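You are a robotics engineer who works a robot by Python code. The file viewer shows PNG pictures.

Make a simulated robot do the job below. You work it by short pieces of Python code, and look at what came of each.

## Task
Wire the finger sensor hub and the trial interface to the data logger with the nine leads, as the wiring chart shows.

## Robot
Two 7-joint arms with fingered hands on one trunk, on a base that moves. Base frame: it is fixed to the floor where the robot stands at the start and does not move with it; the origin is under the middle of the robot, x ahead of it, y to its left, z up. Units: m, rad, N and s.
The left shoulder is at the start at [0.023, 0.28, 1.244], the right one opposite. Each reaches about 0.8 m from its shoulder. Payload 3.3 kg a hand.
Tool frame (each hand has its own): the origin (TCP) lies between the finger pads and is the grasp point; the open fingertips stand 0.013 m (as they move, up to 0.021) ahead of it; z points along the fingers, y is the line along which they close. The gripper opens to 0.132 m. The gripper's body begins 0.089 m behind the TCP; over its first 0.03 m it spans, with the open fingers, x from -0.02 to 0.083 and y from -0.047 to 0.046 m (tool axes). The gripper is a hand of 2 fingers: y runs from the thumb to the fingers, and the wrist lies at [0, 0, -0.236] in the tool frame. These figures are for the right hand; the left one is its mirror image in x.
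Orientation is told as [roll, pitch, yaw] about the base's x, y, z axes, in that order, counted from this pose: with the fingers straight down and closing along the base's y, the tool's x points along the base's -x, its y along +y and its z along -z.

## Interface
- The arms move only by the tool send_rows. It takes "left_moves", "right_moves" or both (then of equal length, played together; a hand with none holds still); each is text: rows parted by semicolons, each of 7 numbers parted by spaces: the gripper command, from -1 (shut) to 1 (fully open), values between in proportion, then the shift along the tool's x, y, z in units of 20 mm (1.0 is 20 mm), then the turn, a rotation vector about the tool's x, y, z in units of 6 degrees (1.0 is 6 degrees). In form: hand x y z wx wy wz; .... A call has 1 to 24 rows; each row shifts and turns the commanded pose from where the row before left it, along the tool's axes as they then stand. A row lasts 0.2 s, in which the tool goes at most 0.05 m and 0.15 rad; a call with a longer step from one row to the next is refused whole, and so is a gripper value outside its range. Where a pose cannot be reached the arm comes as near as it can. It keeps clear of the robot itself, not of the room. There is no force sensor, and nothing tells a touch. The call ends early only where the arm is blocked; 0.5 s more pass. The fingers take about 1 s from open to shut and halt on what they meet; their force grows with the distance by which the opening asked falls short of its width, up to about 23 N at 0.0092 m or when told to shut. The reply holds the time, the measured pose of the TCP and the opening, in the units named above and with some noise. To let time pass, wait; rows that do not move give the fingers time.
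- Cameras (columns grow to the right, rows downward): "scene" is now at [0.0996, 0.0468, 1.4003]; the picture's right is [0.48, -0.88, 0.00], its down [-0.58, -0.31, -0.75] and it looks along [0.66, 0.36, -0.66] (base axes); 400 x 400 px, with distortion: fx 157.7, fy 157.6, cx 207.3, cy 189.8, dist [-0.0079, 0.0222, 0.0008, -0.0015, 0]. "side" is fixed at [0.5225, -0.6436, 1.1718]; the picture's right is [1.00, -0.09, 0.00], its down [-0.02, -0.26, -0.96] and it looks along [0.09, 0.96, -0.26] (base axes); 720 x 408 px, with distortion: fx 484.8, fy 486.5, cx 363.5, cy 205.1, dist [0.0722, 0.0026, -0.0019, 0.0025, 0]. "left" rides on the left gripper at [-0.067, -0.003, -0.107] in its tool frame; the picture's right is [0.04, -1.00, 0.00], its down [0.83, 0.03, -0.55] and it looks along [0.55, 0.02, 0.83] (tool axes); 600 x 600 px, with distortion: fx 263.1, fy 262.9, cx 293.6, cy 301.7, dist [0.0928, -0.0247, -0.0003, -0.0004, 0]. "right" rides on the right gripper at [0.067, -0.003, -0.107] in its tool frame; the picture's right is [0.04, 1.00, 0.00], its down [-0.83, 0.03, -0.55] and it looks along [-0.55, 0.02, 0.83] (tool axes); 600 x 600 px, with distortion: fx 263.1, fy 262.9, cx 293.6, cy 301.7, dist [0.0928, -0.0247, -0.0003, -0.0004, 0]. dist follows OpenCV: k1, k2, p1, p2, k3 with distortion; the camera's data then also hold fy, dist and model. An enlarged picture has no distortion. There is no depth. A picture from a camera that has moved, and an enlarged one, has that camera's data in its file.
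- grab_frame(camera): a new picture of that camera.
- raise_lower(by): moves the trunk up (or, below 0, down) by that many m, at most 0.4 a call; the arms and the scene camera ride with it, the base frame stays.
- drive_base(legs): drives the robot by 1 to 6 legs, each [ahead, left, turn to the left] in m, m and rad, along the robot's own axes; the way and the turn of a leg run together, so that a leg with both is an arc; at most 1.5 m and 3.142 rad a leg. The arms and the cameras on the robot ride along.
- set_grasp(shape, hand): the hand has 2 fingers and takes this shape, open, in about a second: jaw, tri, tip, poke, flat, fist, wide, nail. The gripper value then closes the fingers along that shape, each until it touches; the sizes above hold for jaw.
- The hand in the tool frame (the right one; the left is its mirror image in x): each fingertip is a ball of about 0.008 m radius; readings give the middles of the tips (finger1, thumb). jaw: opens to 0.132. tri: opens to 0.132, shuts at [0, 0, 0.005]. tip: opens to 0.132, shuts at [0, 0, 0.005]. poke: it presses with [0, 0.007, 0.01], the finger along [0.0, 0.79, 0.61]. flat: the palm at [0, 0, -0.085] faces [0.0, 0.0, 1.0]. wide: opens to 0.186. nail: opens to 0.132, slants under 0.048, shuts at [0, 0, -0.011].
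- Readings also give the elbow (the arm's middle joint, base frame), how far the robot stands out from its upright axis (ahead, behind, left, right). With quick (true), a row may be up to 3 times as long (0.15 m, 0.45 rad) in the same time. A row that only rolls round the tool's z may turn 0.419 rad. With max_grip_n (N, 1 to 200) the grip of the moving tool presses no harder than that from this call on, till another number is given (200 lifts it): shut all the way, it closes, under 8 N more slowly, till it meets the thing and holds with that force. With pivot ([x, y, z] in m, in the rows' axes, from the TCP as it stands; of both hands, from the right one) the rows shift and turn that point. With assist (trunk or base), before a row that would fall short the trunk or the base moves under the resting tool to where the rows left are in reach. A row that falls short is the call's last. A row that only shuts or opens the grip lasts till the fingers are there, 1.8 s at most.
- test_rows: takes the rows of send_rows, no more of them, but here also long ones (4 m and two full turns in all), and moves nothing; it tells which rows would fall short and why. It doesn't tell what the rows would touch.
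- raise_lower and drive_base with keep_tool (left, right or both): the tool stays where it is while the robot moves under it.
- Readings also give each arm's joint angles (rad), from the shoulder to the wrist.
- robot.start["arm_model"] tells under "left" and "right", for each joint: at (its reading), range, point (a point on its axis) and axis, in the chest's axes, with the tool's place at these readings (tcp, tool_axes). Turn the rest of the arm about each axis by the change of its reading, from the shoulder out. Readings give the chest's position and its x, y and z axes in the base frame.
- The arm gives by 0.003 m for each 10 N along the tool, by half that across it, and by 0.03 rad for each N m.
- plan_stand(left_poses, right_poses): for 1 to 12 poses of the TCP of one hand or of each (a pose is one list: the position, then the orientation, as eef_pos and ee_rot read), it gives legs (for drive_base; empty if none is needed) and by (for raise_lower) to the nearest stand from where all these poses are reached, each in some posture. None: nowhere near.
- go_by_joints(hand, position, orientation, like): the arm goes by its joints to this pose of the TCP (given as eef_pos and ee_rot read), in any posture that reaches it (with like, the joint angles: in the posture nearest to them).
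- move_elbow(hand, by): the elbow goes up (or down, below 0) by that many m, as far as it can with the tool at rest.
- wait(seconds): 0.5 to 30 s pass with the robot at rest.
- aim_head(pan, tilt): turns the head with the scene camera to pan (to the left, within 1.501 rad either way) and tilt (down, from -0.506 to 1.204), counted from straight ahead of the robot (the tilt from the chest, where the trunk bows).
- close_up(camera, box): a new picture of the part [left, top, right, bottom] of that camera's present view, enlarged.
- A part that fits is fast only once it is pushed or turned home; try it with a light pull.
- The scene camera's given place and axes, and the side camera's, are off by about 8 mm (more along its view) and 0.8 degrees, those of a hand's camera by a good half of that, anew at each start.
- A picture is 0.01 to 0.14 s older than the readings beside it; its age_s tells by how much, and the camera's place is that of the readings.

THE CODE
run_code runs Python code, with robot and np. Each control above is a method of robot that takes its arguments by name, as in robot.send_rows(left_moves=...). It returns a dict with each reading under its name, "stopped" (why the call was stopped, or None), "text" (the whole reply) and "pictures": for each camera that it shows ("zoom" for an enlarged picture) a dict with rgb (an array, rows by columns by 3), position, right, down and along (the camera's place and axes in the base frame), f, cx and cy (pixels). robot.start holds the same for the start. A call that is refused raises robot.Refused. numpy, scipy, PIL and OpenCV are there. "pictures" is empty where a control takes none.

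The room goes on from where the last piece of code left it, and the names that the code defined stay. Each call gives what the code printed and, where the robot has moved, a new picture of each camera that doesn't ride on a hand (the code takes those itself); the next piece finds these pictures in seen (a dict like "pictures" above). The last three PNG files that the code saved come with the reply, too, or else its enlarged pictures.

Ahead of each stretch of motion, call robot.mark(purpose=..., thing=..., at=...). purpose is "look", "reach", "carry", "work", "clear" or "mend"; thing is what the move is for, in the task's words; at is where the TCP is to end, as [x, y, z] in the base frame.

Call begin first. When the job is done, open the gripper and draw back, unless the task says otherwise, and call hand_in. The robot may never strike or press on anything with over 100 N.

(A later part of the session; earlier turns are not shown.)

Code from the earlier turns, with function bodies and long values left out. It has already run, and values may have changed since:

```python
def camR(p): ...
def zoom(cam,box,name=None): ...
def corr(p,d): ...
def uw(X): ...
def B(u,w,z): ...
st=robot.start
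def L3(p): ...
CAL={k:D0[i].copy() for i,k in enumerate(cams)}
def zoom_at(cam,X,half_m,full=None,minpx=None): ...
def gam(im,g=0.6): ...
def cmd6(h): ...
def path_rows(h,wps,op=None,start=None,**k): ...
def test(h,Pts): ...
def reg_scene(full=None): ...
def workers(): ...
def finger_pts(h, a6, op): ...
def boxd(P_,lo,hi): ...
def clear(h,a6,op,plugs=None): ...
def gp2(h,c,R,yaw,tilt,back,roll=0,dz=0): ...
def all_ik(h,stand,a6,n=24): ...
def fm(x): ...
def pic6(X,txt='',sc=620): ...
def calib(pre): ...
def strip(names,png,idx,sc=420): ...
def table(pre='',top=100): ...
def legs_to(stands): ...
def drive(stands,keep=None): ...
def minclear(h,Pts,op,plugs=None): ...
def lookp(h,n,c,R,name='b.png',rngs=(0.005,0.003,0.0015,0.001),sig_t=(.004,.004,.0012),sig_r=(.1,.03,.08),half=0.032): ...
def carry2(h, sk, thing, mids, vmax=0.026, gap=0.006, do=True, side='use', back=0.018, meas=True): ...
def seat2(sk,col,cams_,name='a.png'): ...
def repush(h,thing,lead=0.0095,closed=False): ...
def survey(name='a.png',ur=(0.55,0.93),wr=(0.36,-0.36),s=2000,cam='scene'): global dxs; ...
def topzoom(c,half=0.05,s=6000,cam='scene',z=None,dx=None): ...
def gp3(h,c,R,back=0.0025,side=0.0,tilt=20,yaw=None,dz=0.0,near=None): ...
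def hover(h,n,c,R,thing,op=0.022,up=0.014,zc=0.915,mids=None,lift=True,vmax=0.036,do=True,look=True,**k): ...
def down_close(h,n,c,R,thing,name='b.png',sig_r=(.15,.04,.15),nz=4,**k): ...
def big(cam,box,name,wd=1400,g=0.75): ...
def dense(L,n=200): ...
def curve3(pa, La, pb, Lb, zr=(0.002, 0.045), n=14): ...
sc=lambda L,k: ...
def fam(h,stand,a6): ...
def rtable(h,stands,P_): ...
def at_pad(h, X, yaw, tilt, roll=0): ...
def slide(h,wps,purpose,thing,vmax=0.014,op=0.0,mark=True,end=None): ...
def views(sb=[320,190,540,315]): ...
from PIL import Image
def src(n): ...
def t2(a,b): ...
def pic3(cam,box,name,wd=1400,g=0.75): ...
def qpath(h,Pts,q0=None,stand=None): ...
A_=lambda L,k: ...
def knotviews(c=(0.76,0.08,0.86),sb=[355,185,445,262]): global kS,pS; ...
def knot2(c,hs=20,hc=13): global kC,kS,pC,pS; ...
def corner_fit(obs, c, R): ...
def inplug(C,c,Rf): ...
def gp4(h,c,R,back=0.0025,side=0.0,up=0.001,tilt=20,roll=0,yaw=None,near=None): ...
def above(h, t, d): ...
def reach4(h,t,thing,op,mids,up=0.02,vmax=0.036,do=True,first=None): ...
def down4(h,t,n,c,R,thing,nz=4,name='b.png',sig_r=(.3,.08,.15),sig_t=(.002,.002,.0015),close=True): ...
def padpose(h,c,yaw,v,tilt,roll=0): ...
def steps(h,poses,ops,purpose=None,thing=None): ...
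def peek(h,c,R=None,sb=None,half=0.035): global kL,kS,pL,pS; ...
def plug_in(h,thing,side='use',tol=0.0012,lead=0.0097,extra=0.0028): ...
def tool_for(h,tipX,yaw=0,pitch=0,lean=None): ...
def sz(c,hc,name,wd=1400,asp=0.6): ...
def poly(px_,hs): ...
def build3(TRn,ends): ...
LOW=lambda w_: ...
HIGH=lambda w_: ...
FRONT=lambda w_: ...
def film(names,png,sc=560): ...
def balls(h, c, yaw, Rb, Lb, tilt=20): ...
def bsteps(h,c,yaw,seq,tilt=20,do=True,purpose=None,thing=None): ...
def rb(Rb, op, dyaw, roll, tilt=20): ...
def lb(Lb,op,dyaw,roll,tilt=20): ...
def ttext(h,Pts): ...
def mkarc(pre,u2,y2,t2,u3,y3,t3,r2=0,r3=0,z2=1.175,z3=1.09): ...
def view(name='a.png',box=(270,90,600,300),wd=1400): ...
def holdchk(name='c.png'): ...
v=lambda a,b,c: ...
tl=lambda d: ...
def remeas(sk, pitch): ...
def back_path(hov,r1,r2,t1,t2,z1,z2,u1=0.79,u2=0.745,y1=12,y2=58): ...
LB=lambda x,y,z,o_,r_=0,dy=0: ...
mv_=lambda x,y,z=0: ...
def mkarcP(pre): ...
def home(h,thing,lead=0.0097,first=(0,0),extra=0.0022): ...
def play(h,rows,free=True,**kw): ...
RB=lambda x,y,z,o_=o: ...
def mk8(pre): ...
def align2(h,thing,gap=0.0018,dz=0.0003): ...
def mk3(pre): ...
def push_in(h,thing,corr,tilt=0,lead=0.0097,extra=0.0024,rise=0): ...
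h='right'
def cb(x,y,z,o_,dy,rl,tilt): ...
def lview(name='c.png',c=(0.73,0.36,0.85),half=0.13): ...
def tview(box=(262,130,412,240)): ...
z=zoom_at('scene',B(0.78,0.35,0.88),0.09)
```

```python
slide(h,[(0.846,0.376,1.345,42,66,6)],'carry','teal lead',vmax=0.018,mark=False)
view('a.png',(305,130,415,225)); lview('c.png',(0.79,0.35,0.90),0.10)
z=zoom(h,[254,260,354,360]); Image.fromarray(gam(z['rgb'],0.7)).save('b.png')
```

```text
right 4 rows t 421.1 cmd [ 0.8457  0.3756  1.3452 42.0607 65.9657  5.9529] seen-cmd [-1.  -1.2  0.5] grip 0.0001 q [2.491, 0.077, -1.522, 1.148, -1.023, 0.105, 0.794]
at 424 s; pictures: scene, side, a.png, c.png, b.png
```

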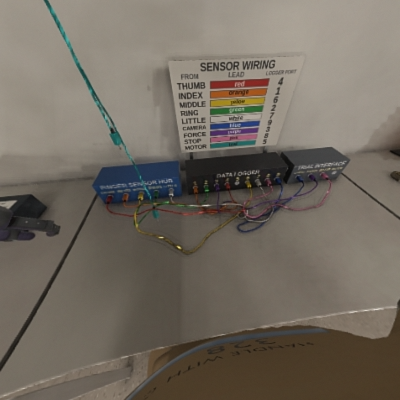

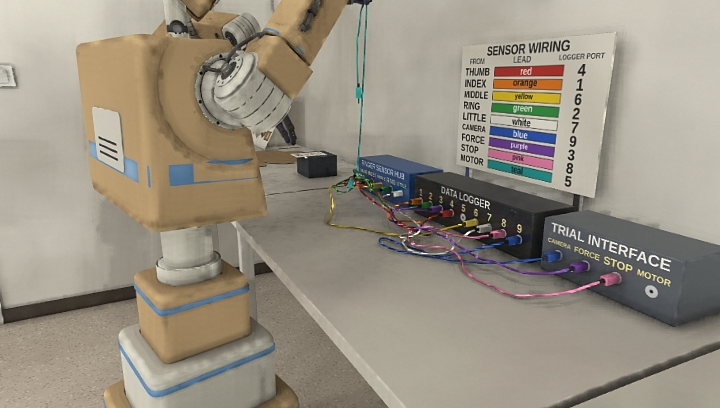

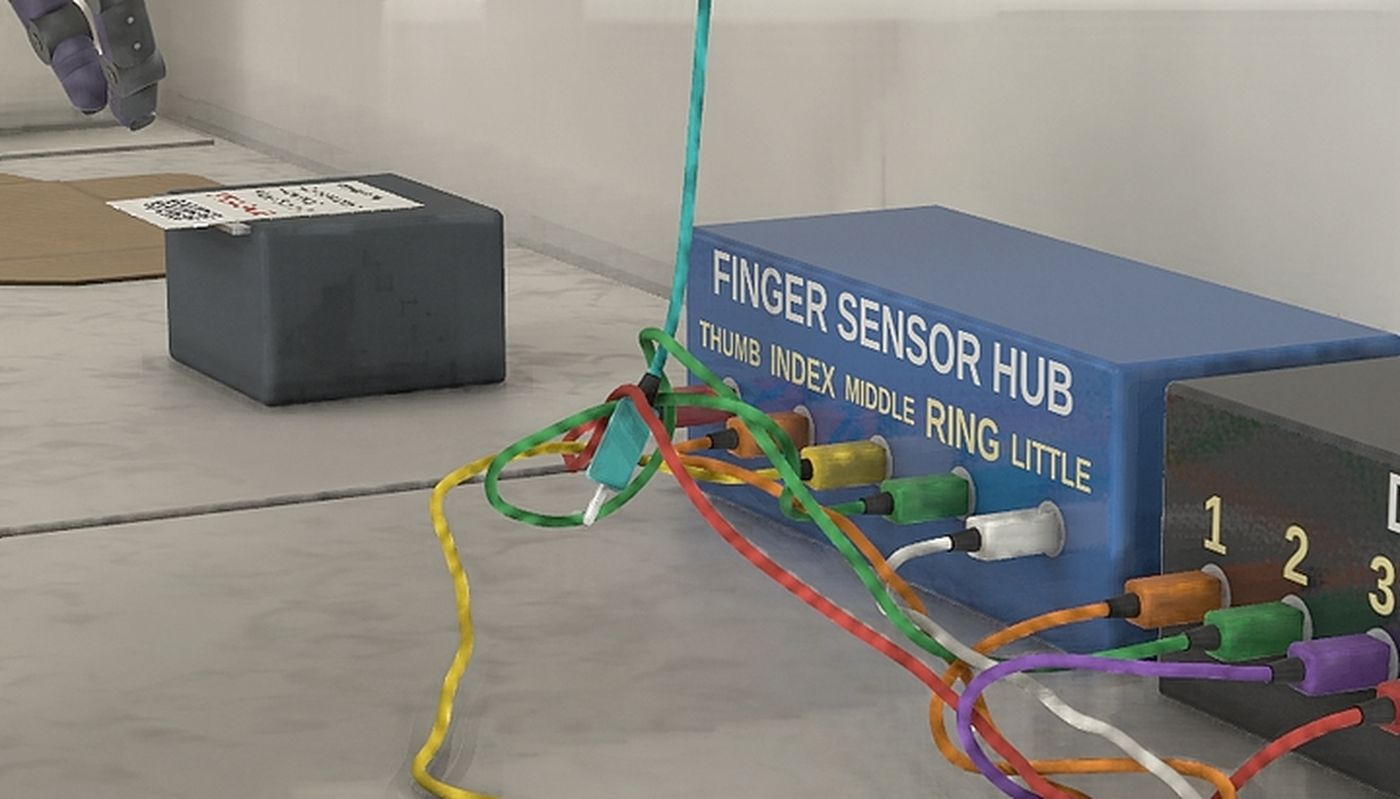

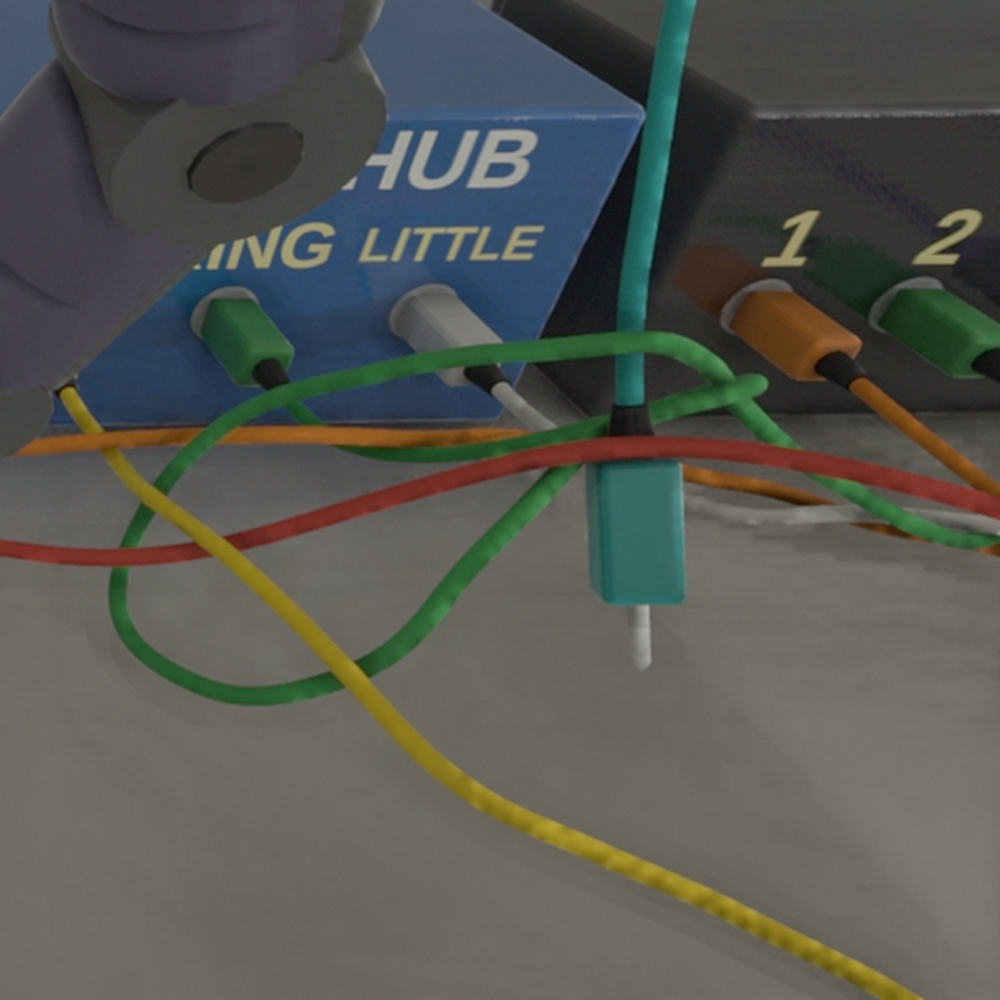

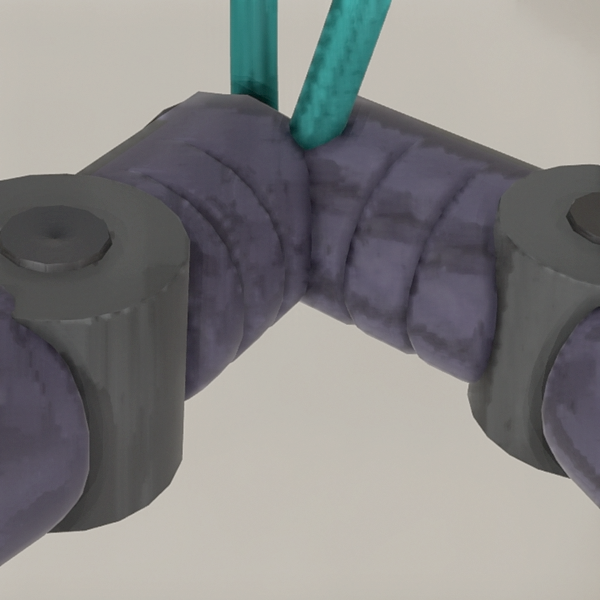

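```python
slide(h,[(0.848,0.376,1.380,44,70,5)],'carry','teal lead',vmax=0.012,mark=False)
view('a.png',(305,120,425,225)); lview('c.png',(0.80,0.35,0.91),0.12)
z=zoom(h,[254,260,354,360]); Image.fromarray(gam(z['rgb'],0.7)).save('b.png')
```

```text
right 5 rows t 427.3 cmd [ 0.8479  0.3761  1.3796 43.8739 70.0075  5.1612] seen-cmd [-0.2  0.4 -1.2] grip 0.0001 q [2.512, 0.077, -1.513, 1.084, -0.984, 0.113, 0.74]
at 428 s; pictures: scene, side, a.png, c.png, b.png
```

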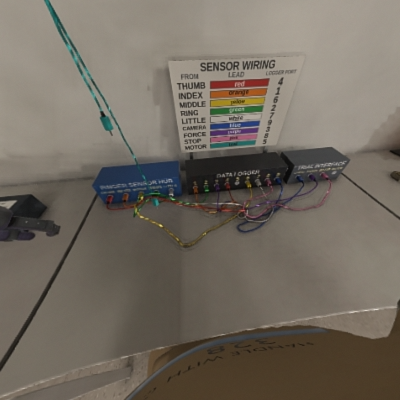

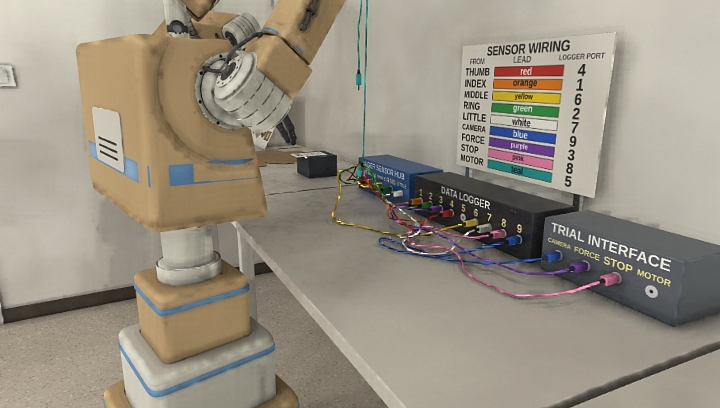

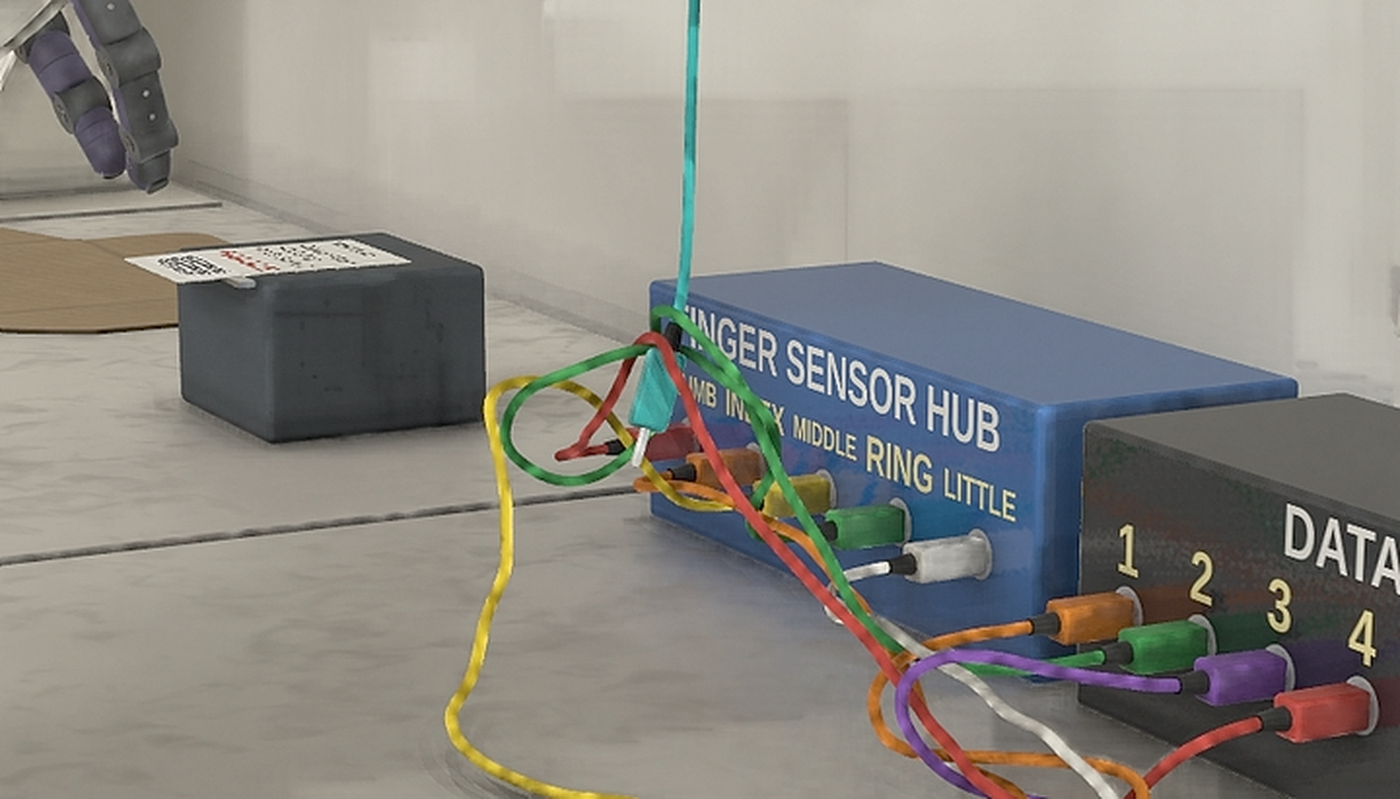

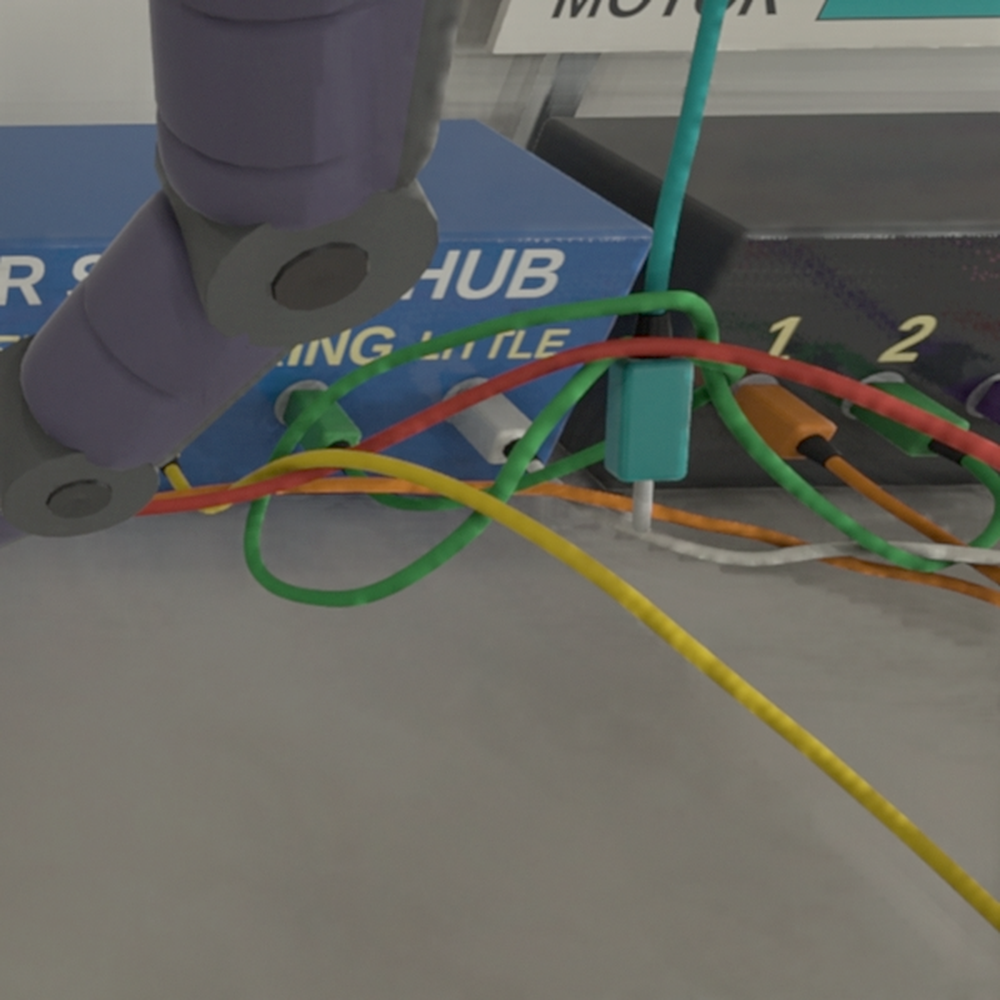

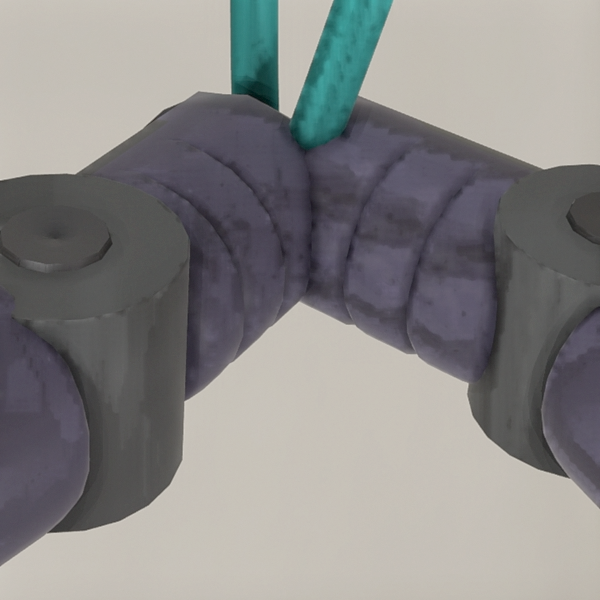

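```python
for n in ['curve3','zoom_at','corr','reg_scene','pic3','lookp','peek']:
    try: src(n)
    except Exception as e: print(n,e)
view('a.png',(335,148,395,200),1100); lview('c.png',(0.82,0.37,0.92),0.05)
z=zoom_at('scene',B(0.81,0.38,0.91),0.08); Image.fromarray(gam(z['rgb'],0.7)).resize((1000,1000),Image.LANCZOS).save('b.png')
print(cmd6('left'))
```

```text
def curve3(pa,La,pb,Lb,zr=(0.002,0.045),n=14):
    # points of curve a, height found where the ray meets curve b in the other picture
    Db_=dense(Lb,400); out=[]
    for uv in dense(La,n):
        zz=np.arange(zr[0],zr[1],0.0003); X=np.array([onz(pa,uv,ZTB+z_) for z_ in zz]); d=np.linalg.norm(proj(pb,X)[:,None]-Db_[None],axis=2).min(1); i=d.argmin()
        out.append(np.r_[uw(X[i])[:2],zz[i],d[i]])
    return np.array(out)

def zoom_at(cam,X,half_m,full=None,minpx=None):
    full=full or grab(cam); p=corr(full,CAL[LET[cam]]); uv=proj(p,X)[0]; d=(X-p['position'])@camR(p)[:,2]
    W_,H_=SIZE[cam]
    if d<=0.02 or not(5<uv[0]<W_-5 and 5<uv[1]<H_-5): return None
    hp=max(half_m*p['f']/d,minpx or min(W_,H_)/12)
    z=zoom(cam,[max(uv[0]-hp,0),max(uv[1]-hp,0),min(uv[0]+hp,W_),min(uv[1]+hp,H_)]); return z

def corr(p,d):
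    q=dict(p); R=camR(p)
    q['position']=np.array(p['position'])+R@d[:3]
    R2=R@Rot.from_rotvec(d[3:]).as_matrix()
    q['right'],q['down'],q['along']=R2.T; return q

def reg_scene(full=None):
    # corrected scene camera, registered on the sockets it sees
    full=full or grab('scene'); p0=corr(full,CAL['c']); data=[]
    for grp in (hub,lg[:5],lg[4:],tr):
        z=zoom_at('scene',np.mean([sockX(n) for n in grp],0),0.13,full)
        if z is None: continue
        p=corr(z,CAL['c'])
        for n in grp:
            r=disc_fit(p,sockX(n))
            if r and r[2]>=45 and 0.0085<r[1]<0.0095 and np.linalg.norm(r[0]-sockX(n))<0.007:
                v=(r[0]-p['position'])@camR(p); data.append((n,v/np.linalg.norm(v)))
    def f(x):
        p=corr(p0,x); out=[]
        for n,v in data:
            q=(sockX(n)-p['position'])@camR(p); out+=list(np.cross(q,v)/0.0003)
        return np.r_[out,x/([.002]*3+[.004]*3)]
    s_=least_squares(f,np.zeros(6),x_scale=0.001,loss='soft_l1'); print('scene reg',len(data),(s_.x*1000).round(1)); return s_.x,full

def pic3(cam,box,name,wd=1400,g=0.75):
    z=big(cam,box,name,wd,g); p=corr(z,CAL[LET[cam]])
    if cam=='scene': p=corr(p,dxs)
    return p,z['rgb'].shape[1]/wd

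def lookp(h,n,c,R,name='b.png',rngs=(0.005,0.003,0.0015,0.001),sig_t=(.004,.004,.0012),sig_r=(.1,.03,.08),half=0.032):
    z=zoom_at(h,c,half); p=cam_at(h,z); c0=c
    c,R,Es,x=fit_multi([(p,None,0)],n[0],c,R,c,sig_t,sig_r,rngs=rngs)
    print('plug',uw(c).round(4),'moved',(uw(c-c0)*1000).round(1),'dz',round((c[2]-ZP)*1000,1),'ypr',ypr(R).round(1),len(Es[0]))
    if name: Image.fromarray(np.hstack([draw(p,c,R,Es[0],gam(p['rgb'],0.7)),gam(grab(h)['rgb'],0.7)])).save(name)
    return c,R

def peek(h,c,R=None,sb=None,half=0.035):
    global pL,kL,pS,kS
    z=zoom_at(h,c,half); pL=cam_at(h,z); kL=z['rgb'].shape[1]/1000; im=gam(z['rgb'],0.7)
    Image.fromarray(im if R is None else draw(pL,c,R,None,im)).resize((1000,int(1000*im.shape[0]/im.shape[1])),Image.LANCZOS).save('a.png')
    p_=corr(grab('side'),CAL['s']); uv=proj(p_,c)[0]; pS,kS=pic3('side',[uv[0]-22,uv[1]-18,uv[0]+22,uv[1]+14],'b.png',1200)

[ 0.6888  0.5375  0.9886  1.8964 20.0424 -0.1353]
at 428 s; pictures: a.png, c.png, b.png
```

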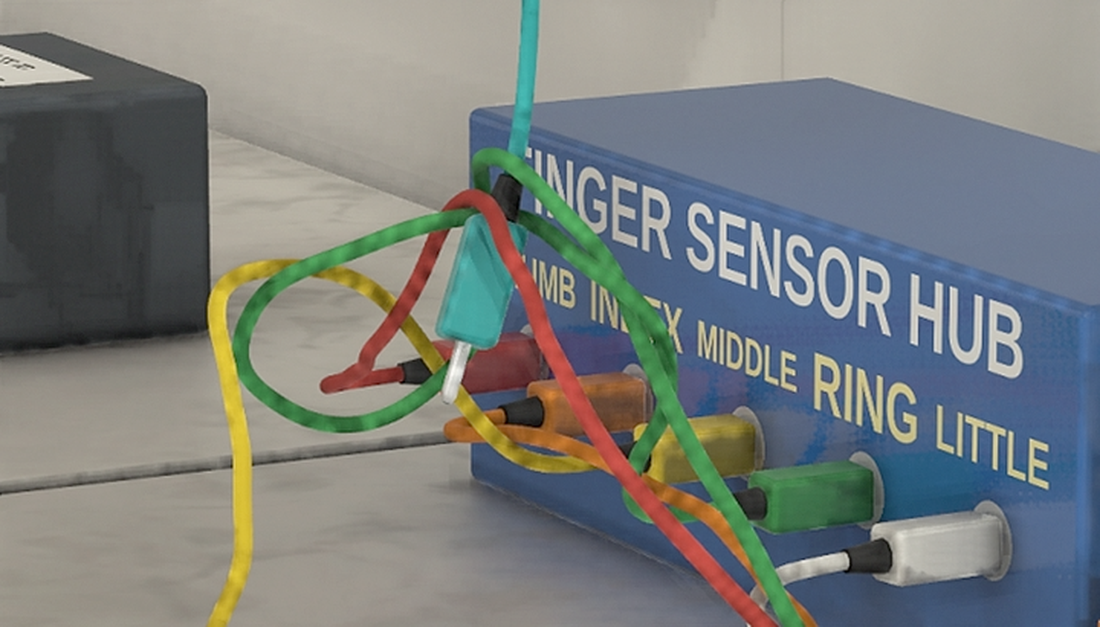

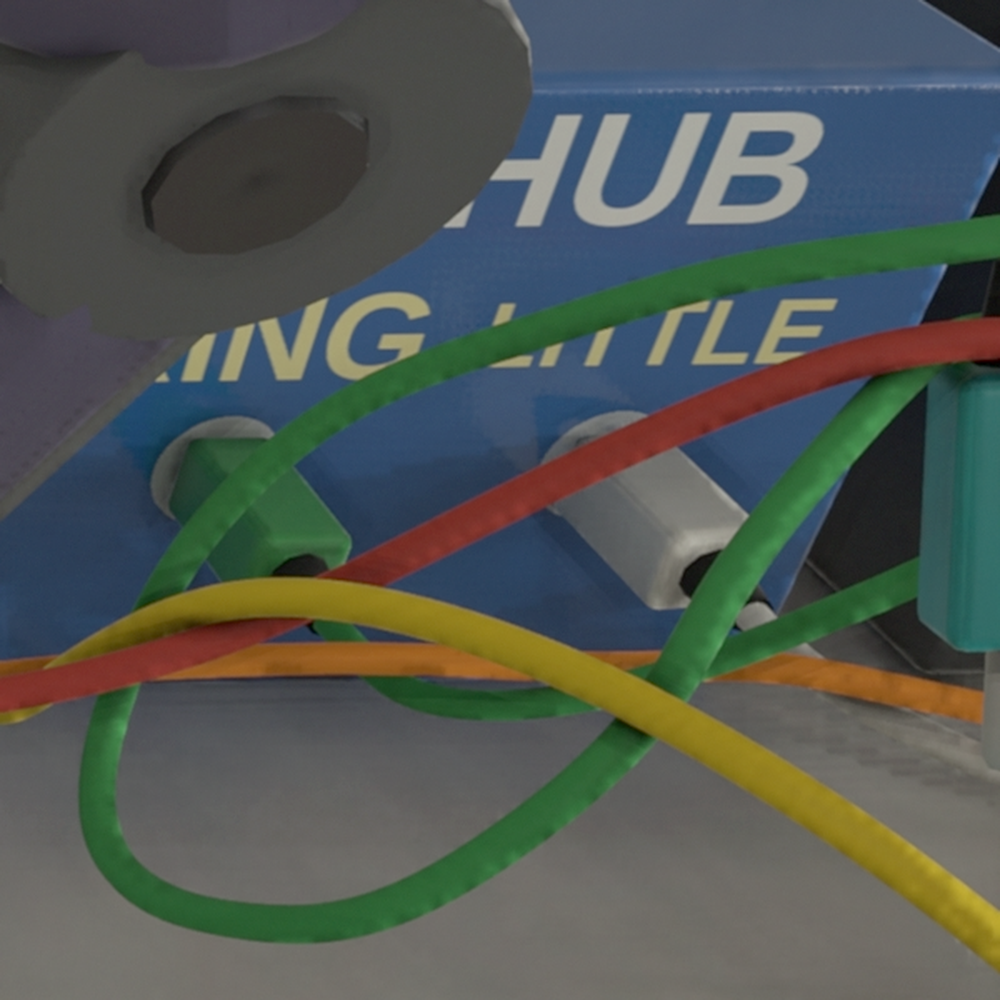

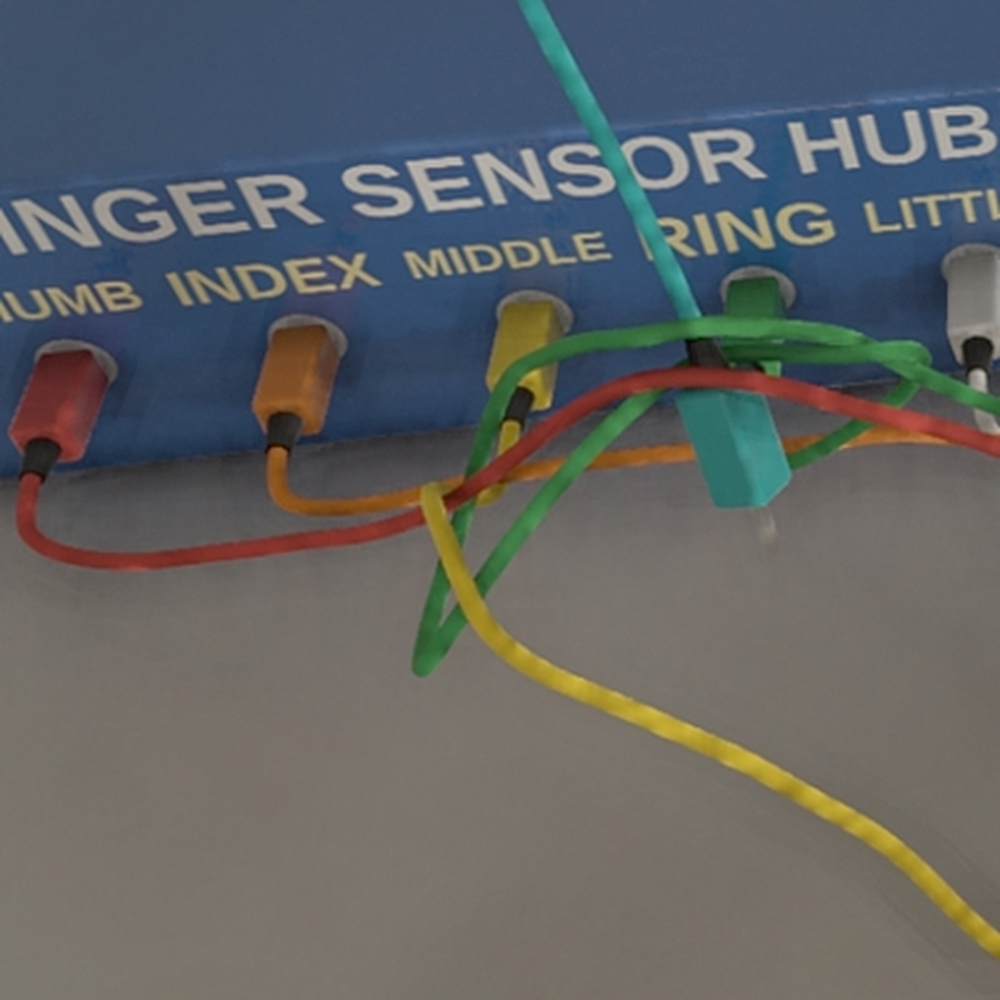

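```python
pS,kS=pic3('side',[335,148,395,200],'a.png',1100)
dxs,fs_=reg_scene()
z=zoom_at('scene',B(0.81,0.38,0.91),0.08,fs_); pC=corr(corr(z,CAL['c']),dxs); kC=z['rgb'].shape[1]/1000
def ray_(p,uv):
    R=camR(p); d=R@np.array([(uv[0]-p['cx'])/p['f'],(uv[1]-p['cy'])/p['f'],1]); return np.array(p['position']),d/np.linalg.norm(d)
def tri_(*obs):
    A=np.zeros((3,3)); b=np.zeros(3); rs=[ray_(p,np.array(uv)*k) for p,k,uv in obs]
    for o,d in rs: M=np.eye(3)-np.outer(d,d); A+=M; b+=M@o
    X=np.linalg.solve(A,b); return uw(X).round(4),[round(1000*np.linalg.norm(np.cross(X-o,d)),1) for o,d in rs]
print('boot top',tri_((pS,kS,(512,175)),(pC,kC,(700,338))))
print('tip',tri_((pS,kS,(450,402)),(pC,kC,(772,550))))
print('body end',tri_((pS,kS,(466,338)),(pC,kC,(752,495))))
print('eye front',tri_((pS,kS,(242,350)),(pC,kC,(425,668))))
print('scene cam',uw(pC['position']).round(3), 'elbow',{k:v for k,v in st.items() if 'elbow' in k or 'chest' in k})
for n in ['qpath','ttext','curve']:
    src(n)
```

```text
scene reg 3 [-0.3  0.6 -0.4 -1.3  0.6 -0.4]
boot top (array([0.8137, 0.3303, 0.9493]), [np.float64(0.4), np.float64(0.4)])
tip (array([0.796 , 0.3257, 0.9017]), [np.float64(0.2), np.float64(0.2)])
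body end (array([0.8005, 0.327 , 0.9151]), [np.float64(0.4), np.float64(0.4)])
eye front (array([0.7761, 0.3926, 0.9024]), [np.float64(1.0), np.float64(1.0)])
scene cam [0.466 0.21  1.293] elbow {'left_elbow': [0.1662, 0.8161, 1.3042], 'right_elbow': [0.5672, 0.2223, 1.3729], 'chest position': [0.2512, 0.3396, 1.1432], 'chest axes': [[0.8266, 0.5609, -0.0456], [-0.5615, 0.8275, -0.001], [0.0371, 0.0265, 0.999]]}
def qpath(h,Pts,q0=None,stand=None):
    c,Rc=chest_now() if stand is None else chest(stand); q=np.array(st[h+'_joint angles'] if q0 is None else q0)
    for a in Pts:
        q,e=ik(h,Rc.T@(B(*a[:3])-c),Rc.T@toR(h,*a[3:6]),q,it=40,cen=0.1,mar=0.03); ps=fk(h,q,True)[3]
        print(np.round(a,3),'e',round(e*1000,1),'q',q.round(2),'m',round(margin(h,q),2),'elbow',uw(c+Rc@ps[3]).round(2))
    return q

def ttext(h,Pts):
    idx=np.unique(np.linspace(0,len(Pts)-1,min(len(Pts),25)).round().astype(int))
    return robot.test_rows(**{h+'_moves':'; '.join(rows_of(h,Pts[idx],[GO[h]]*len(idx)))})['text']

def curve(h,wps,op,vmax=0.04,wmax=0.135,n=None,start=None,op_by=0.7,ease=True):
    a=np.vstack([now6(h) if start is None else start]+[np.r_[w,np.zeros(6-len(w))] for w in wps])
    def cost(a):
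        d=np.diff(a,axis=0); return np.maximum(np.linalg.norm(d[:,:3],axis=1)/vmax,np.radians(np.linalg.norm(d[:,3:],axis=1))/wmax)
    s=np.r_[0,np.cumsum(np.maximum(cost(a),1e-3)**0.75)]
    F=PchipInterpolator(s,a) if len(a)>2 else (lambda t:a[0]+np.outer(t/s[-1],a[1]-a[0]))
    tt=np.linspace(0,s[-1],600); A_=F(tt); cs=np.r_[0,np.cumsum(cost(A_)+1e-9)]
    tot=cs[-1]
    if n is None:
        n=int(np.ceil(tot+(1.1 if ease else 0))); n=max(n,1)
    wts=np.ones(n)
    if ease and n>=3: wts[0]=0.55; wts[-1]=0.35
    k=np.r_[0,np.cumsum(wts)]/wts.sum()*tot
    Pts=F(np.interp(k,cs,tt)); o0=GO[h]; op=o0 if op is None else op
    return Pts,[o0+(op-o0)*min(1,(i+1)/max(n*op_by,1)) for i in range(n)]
at 428 s; pictures: a.png
```

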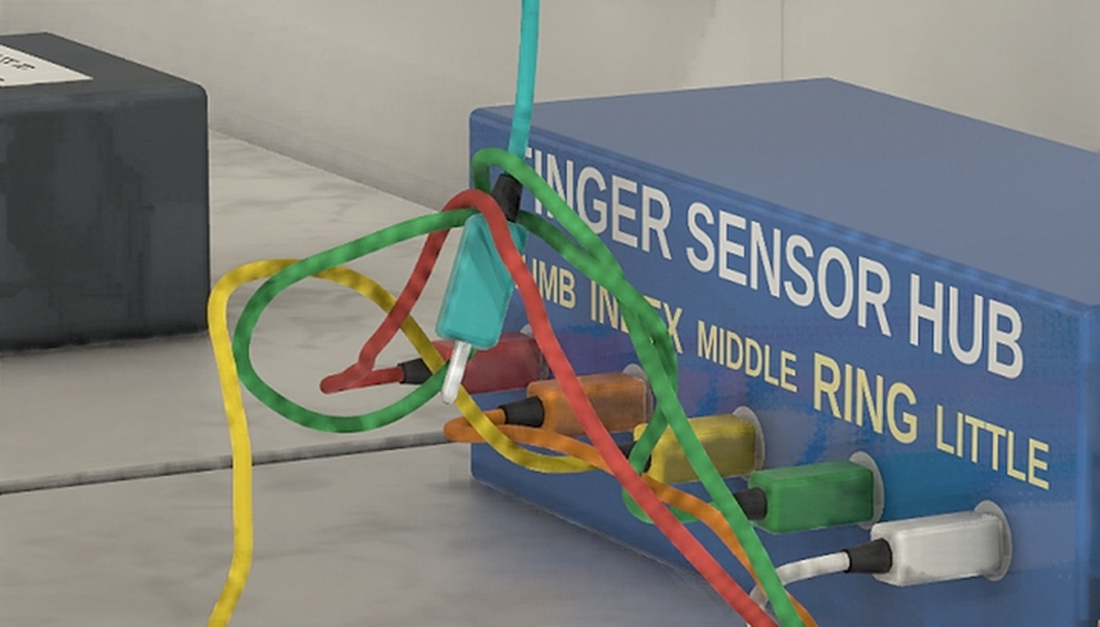

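```python
wps=[(0.77,0.365,1.362,66,68,3),(0.68,0.35,1.33,95,62,0)]
rows,Pts=path_rows(h,wps+[(0.62,0.34,1.28,110,58,0),(0.58,0.34,1.20,115,52,0)],0.0,vmax=0.025); print(len(rows),test(h,Pts))
rows,Pts=path_rows(h,wps,0.0,vmax=0.022)
if test(h,Pts):
    robot.mark(purpose='mend',thing='teal lead',at=L3(B(0.68,0.35,1.33)))
    play(h,rows)
    view('a.png',(295,130,405,225)); lview('c.png',(0.78,0.33,0.90),0.10)
    z=zoom(h,[254,260,354,360]); Image.fromarray(gam(z['rgb'],0.7)).save('b.png')
```

```text
16 True
right 10 rows t 430.5 cmd [ 0.6806  0.3497  1.3296 95.0753 62.0117 -0.0656] seen-cmd [ 2.  -1.1 -1.2] grip 0.0001 q [2.356, 0.372, -1.309, 1.475, -0.829, 0.635, 0.443]
at 433 s; pictures: scene, side, a.png, c.png, b.png
```

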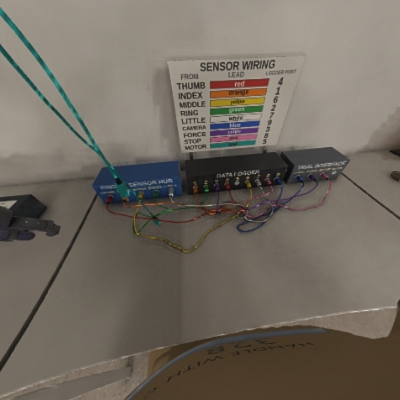

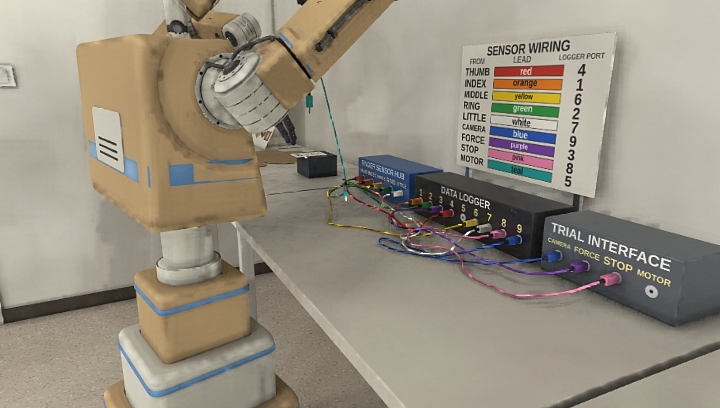

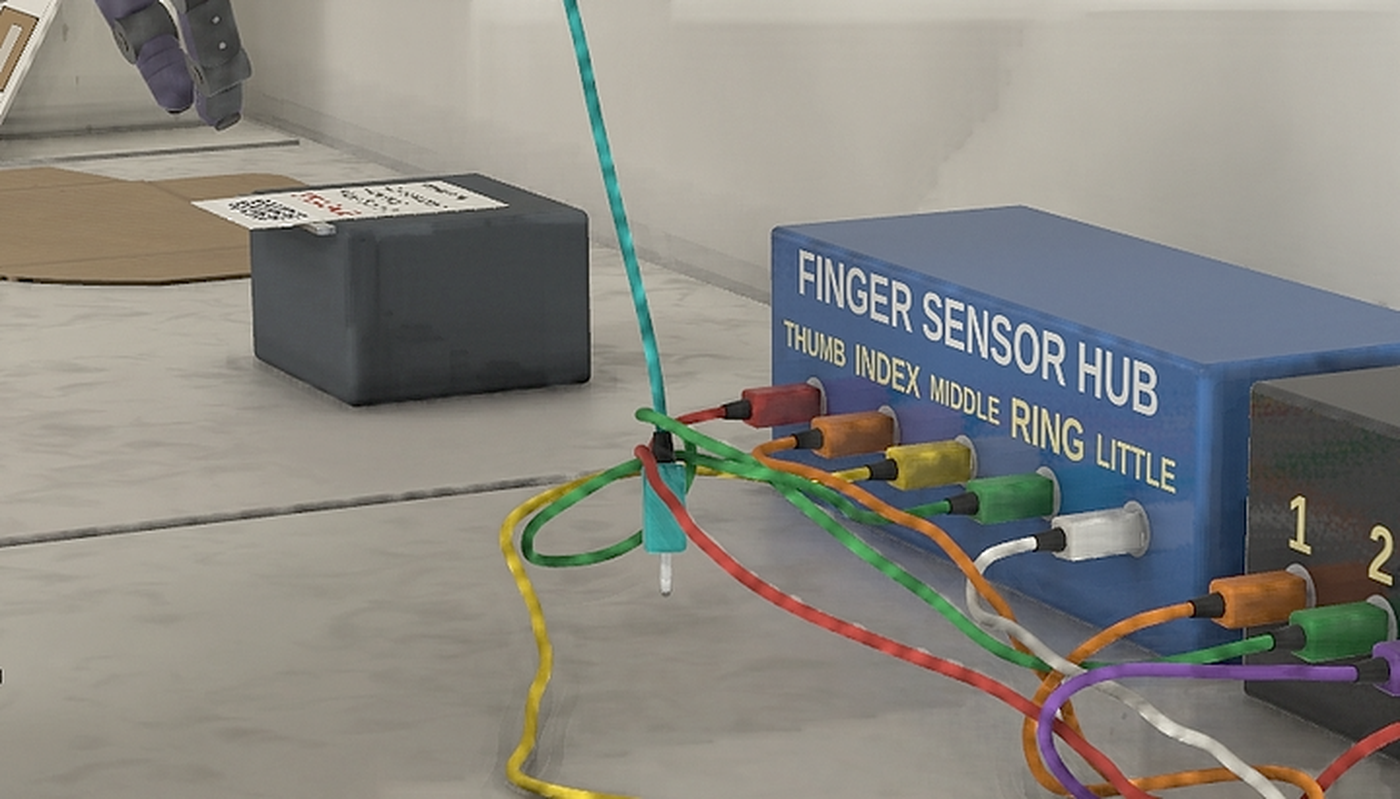

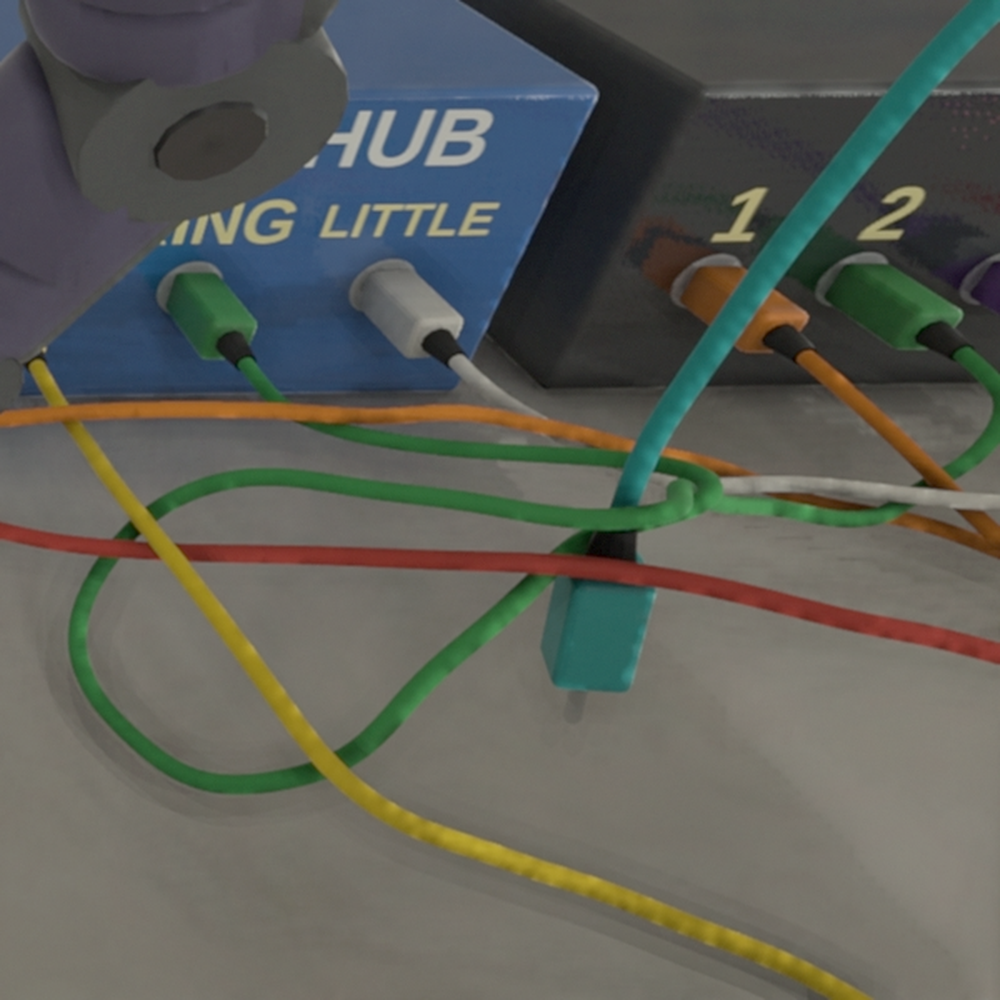

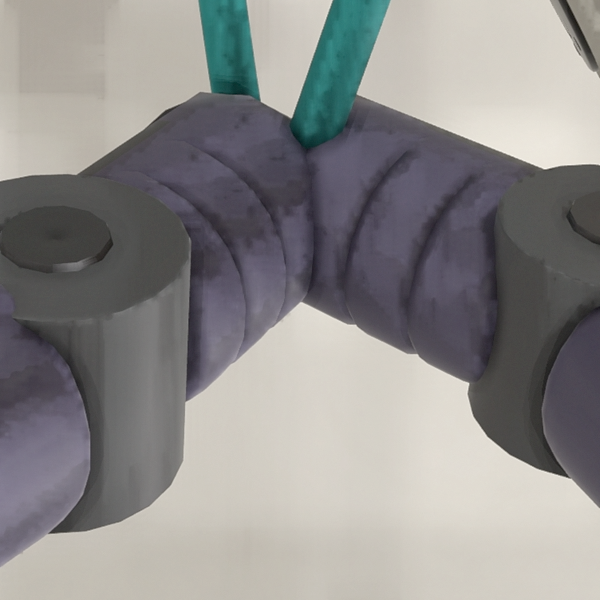

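```python
wps=[(0.615,0.342,1.29,110,58,0),(0.575,0.34,1.24,116,54,0)]
slide(h,wps,'mend','teal lead',vmax=0.02)
view('a.png',(295,150,405,235)); lview('c.png',(0.76,0.33,0.86),0.10)
z=zoom_at('scene',B(0.76,0.34,0.85),0.09); Image.fromarray(gam(z['rgb'],0.7)).resize((1000,1000),Image.LANCZOS).save('b.png')
```

```text
right 9 rows t 436.7 cmd [  0.5748   0.3398   1.2398 115.947   54.063    0.0764] seen-cmd [-0.8 -0.7 -0.5] grip 0.0001 q [2.217, 0.36, -1.227, 1.777, -0.777, 0.695, 0.396]
at 440 s; pictures: scene, side, a.png, c.png, b.png
```

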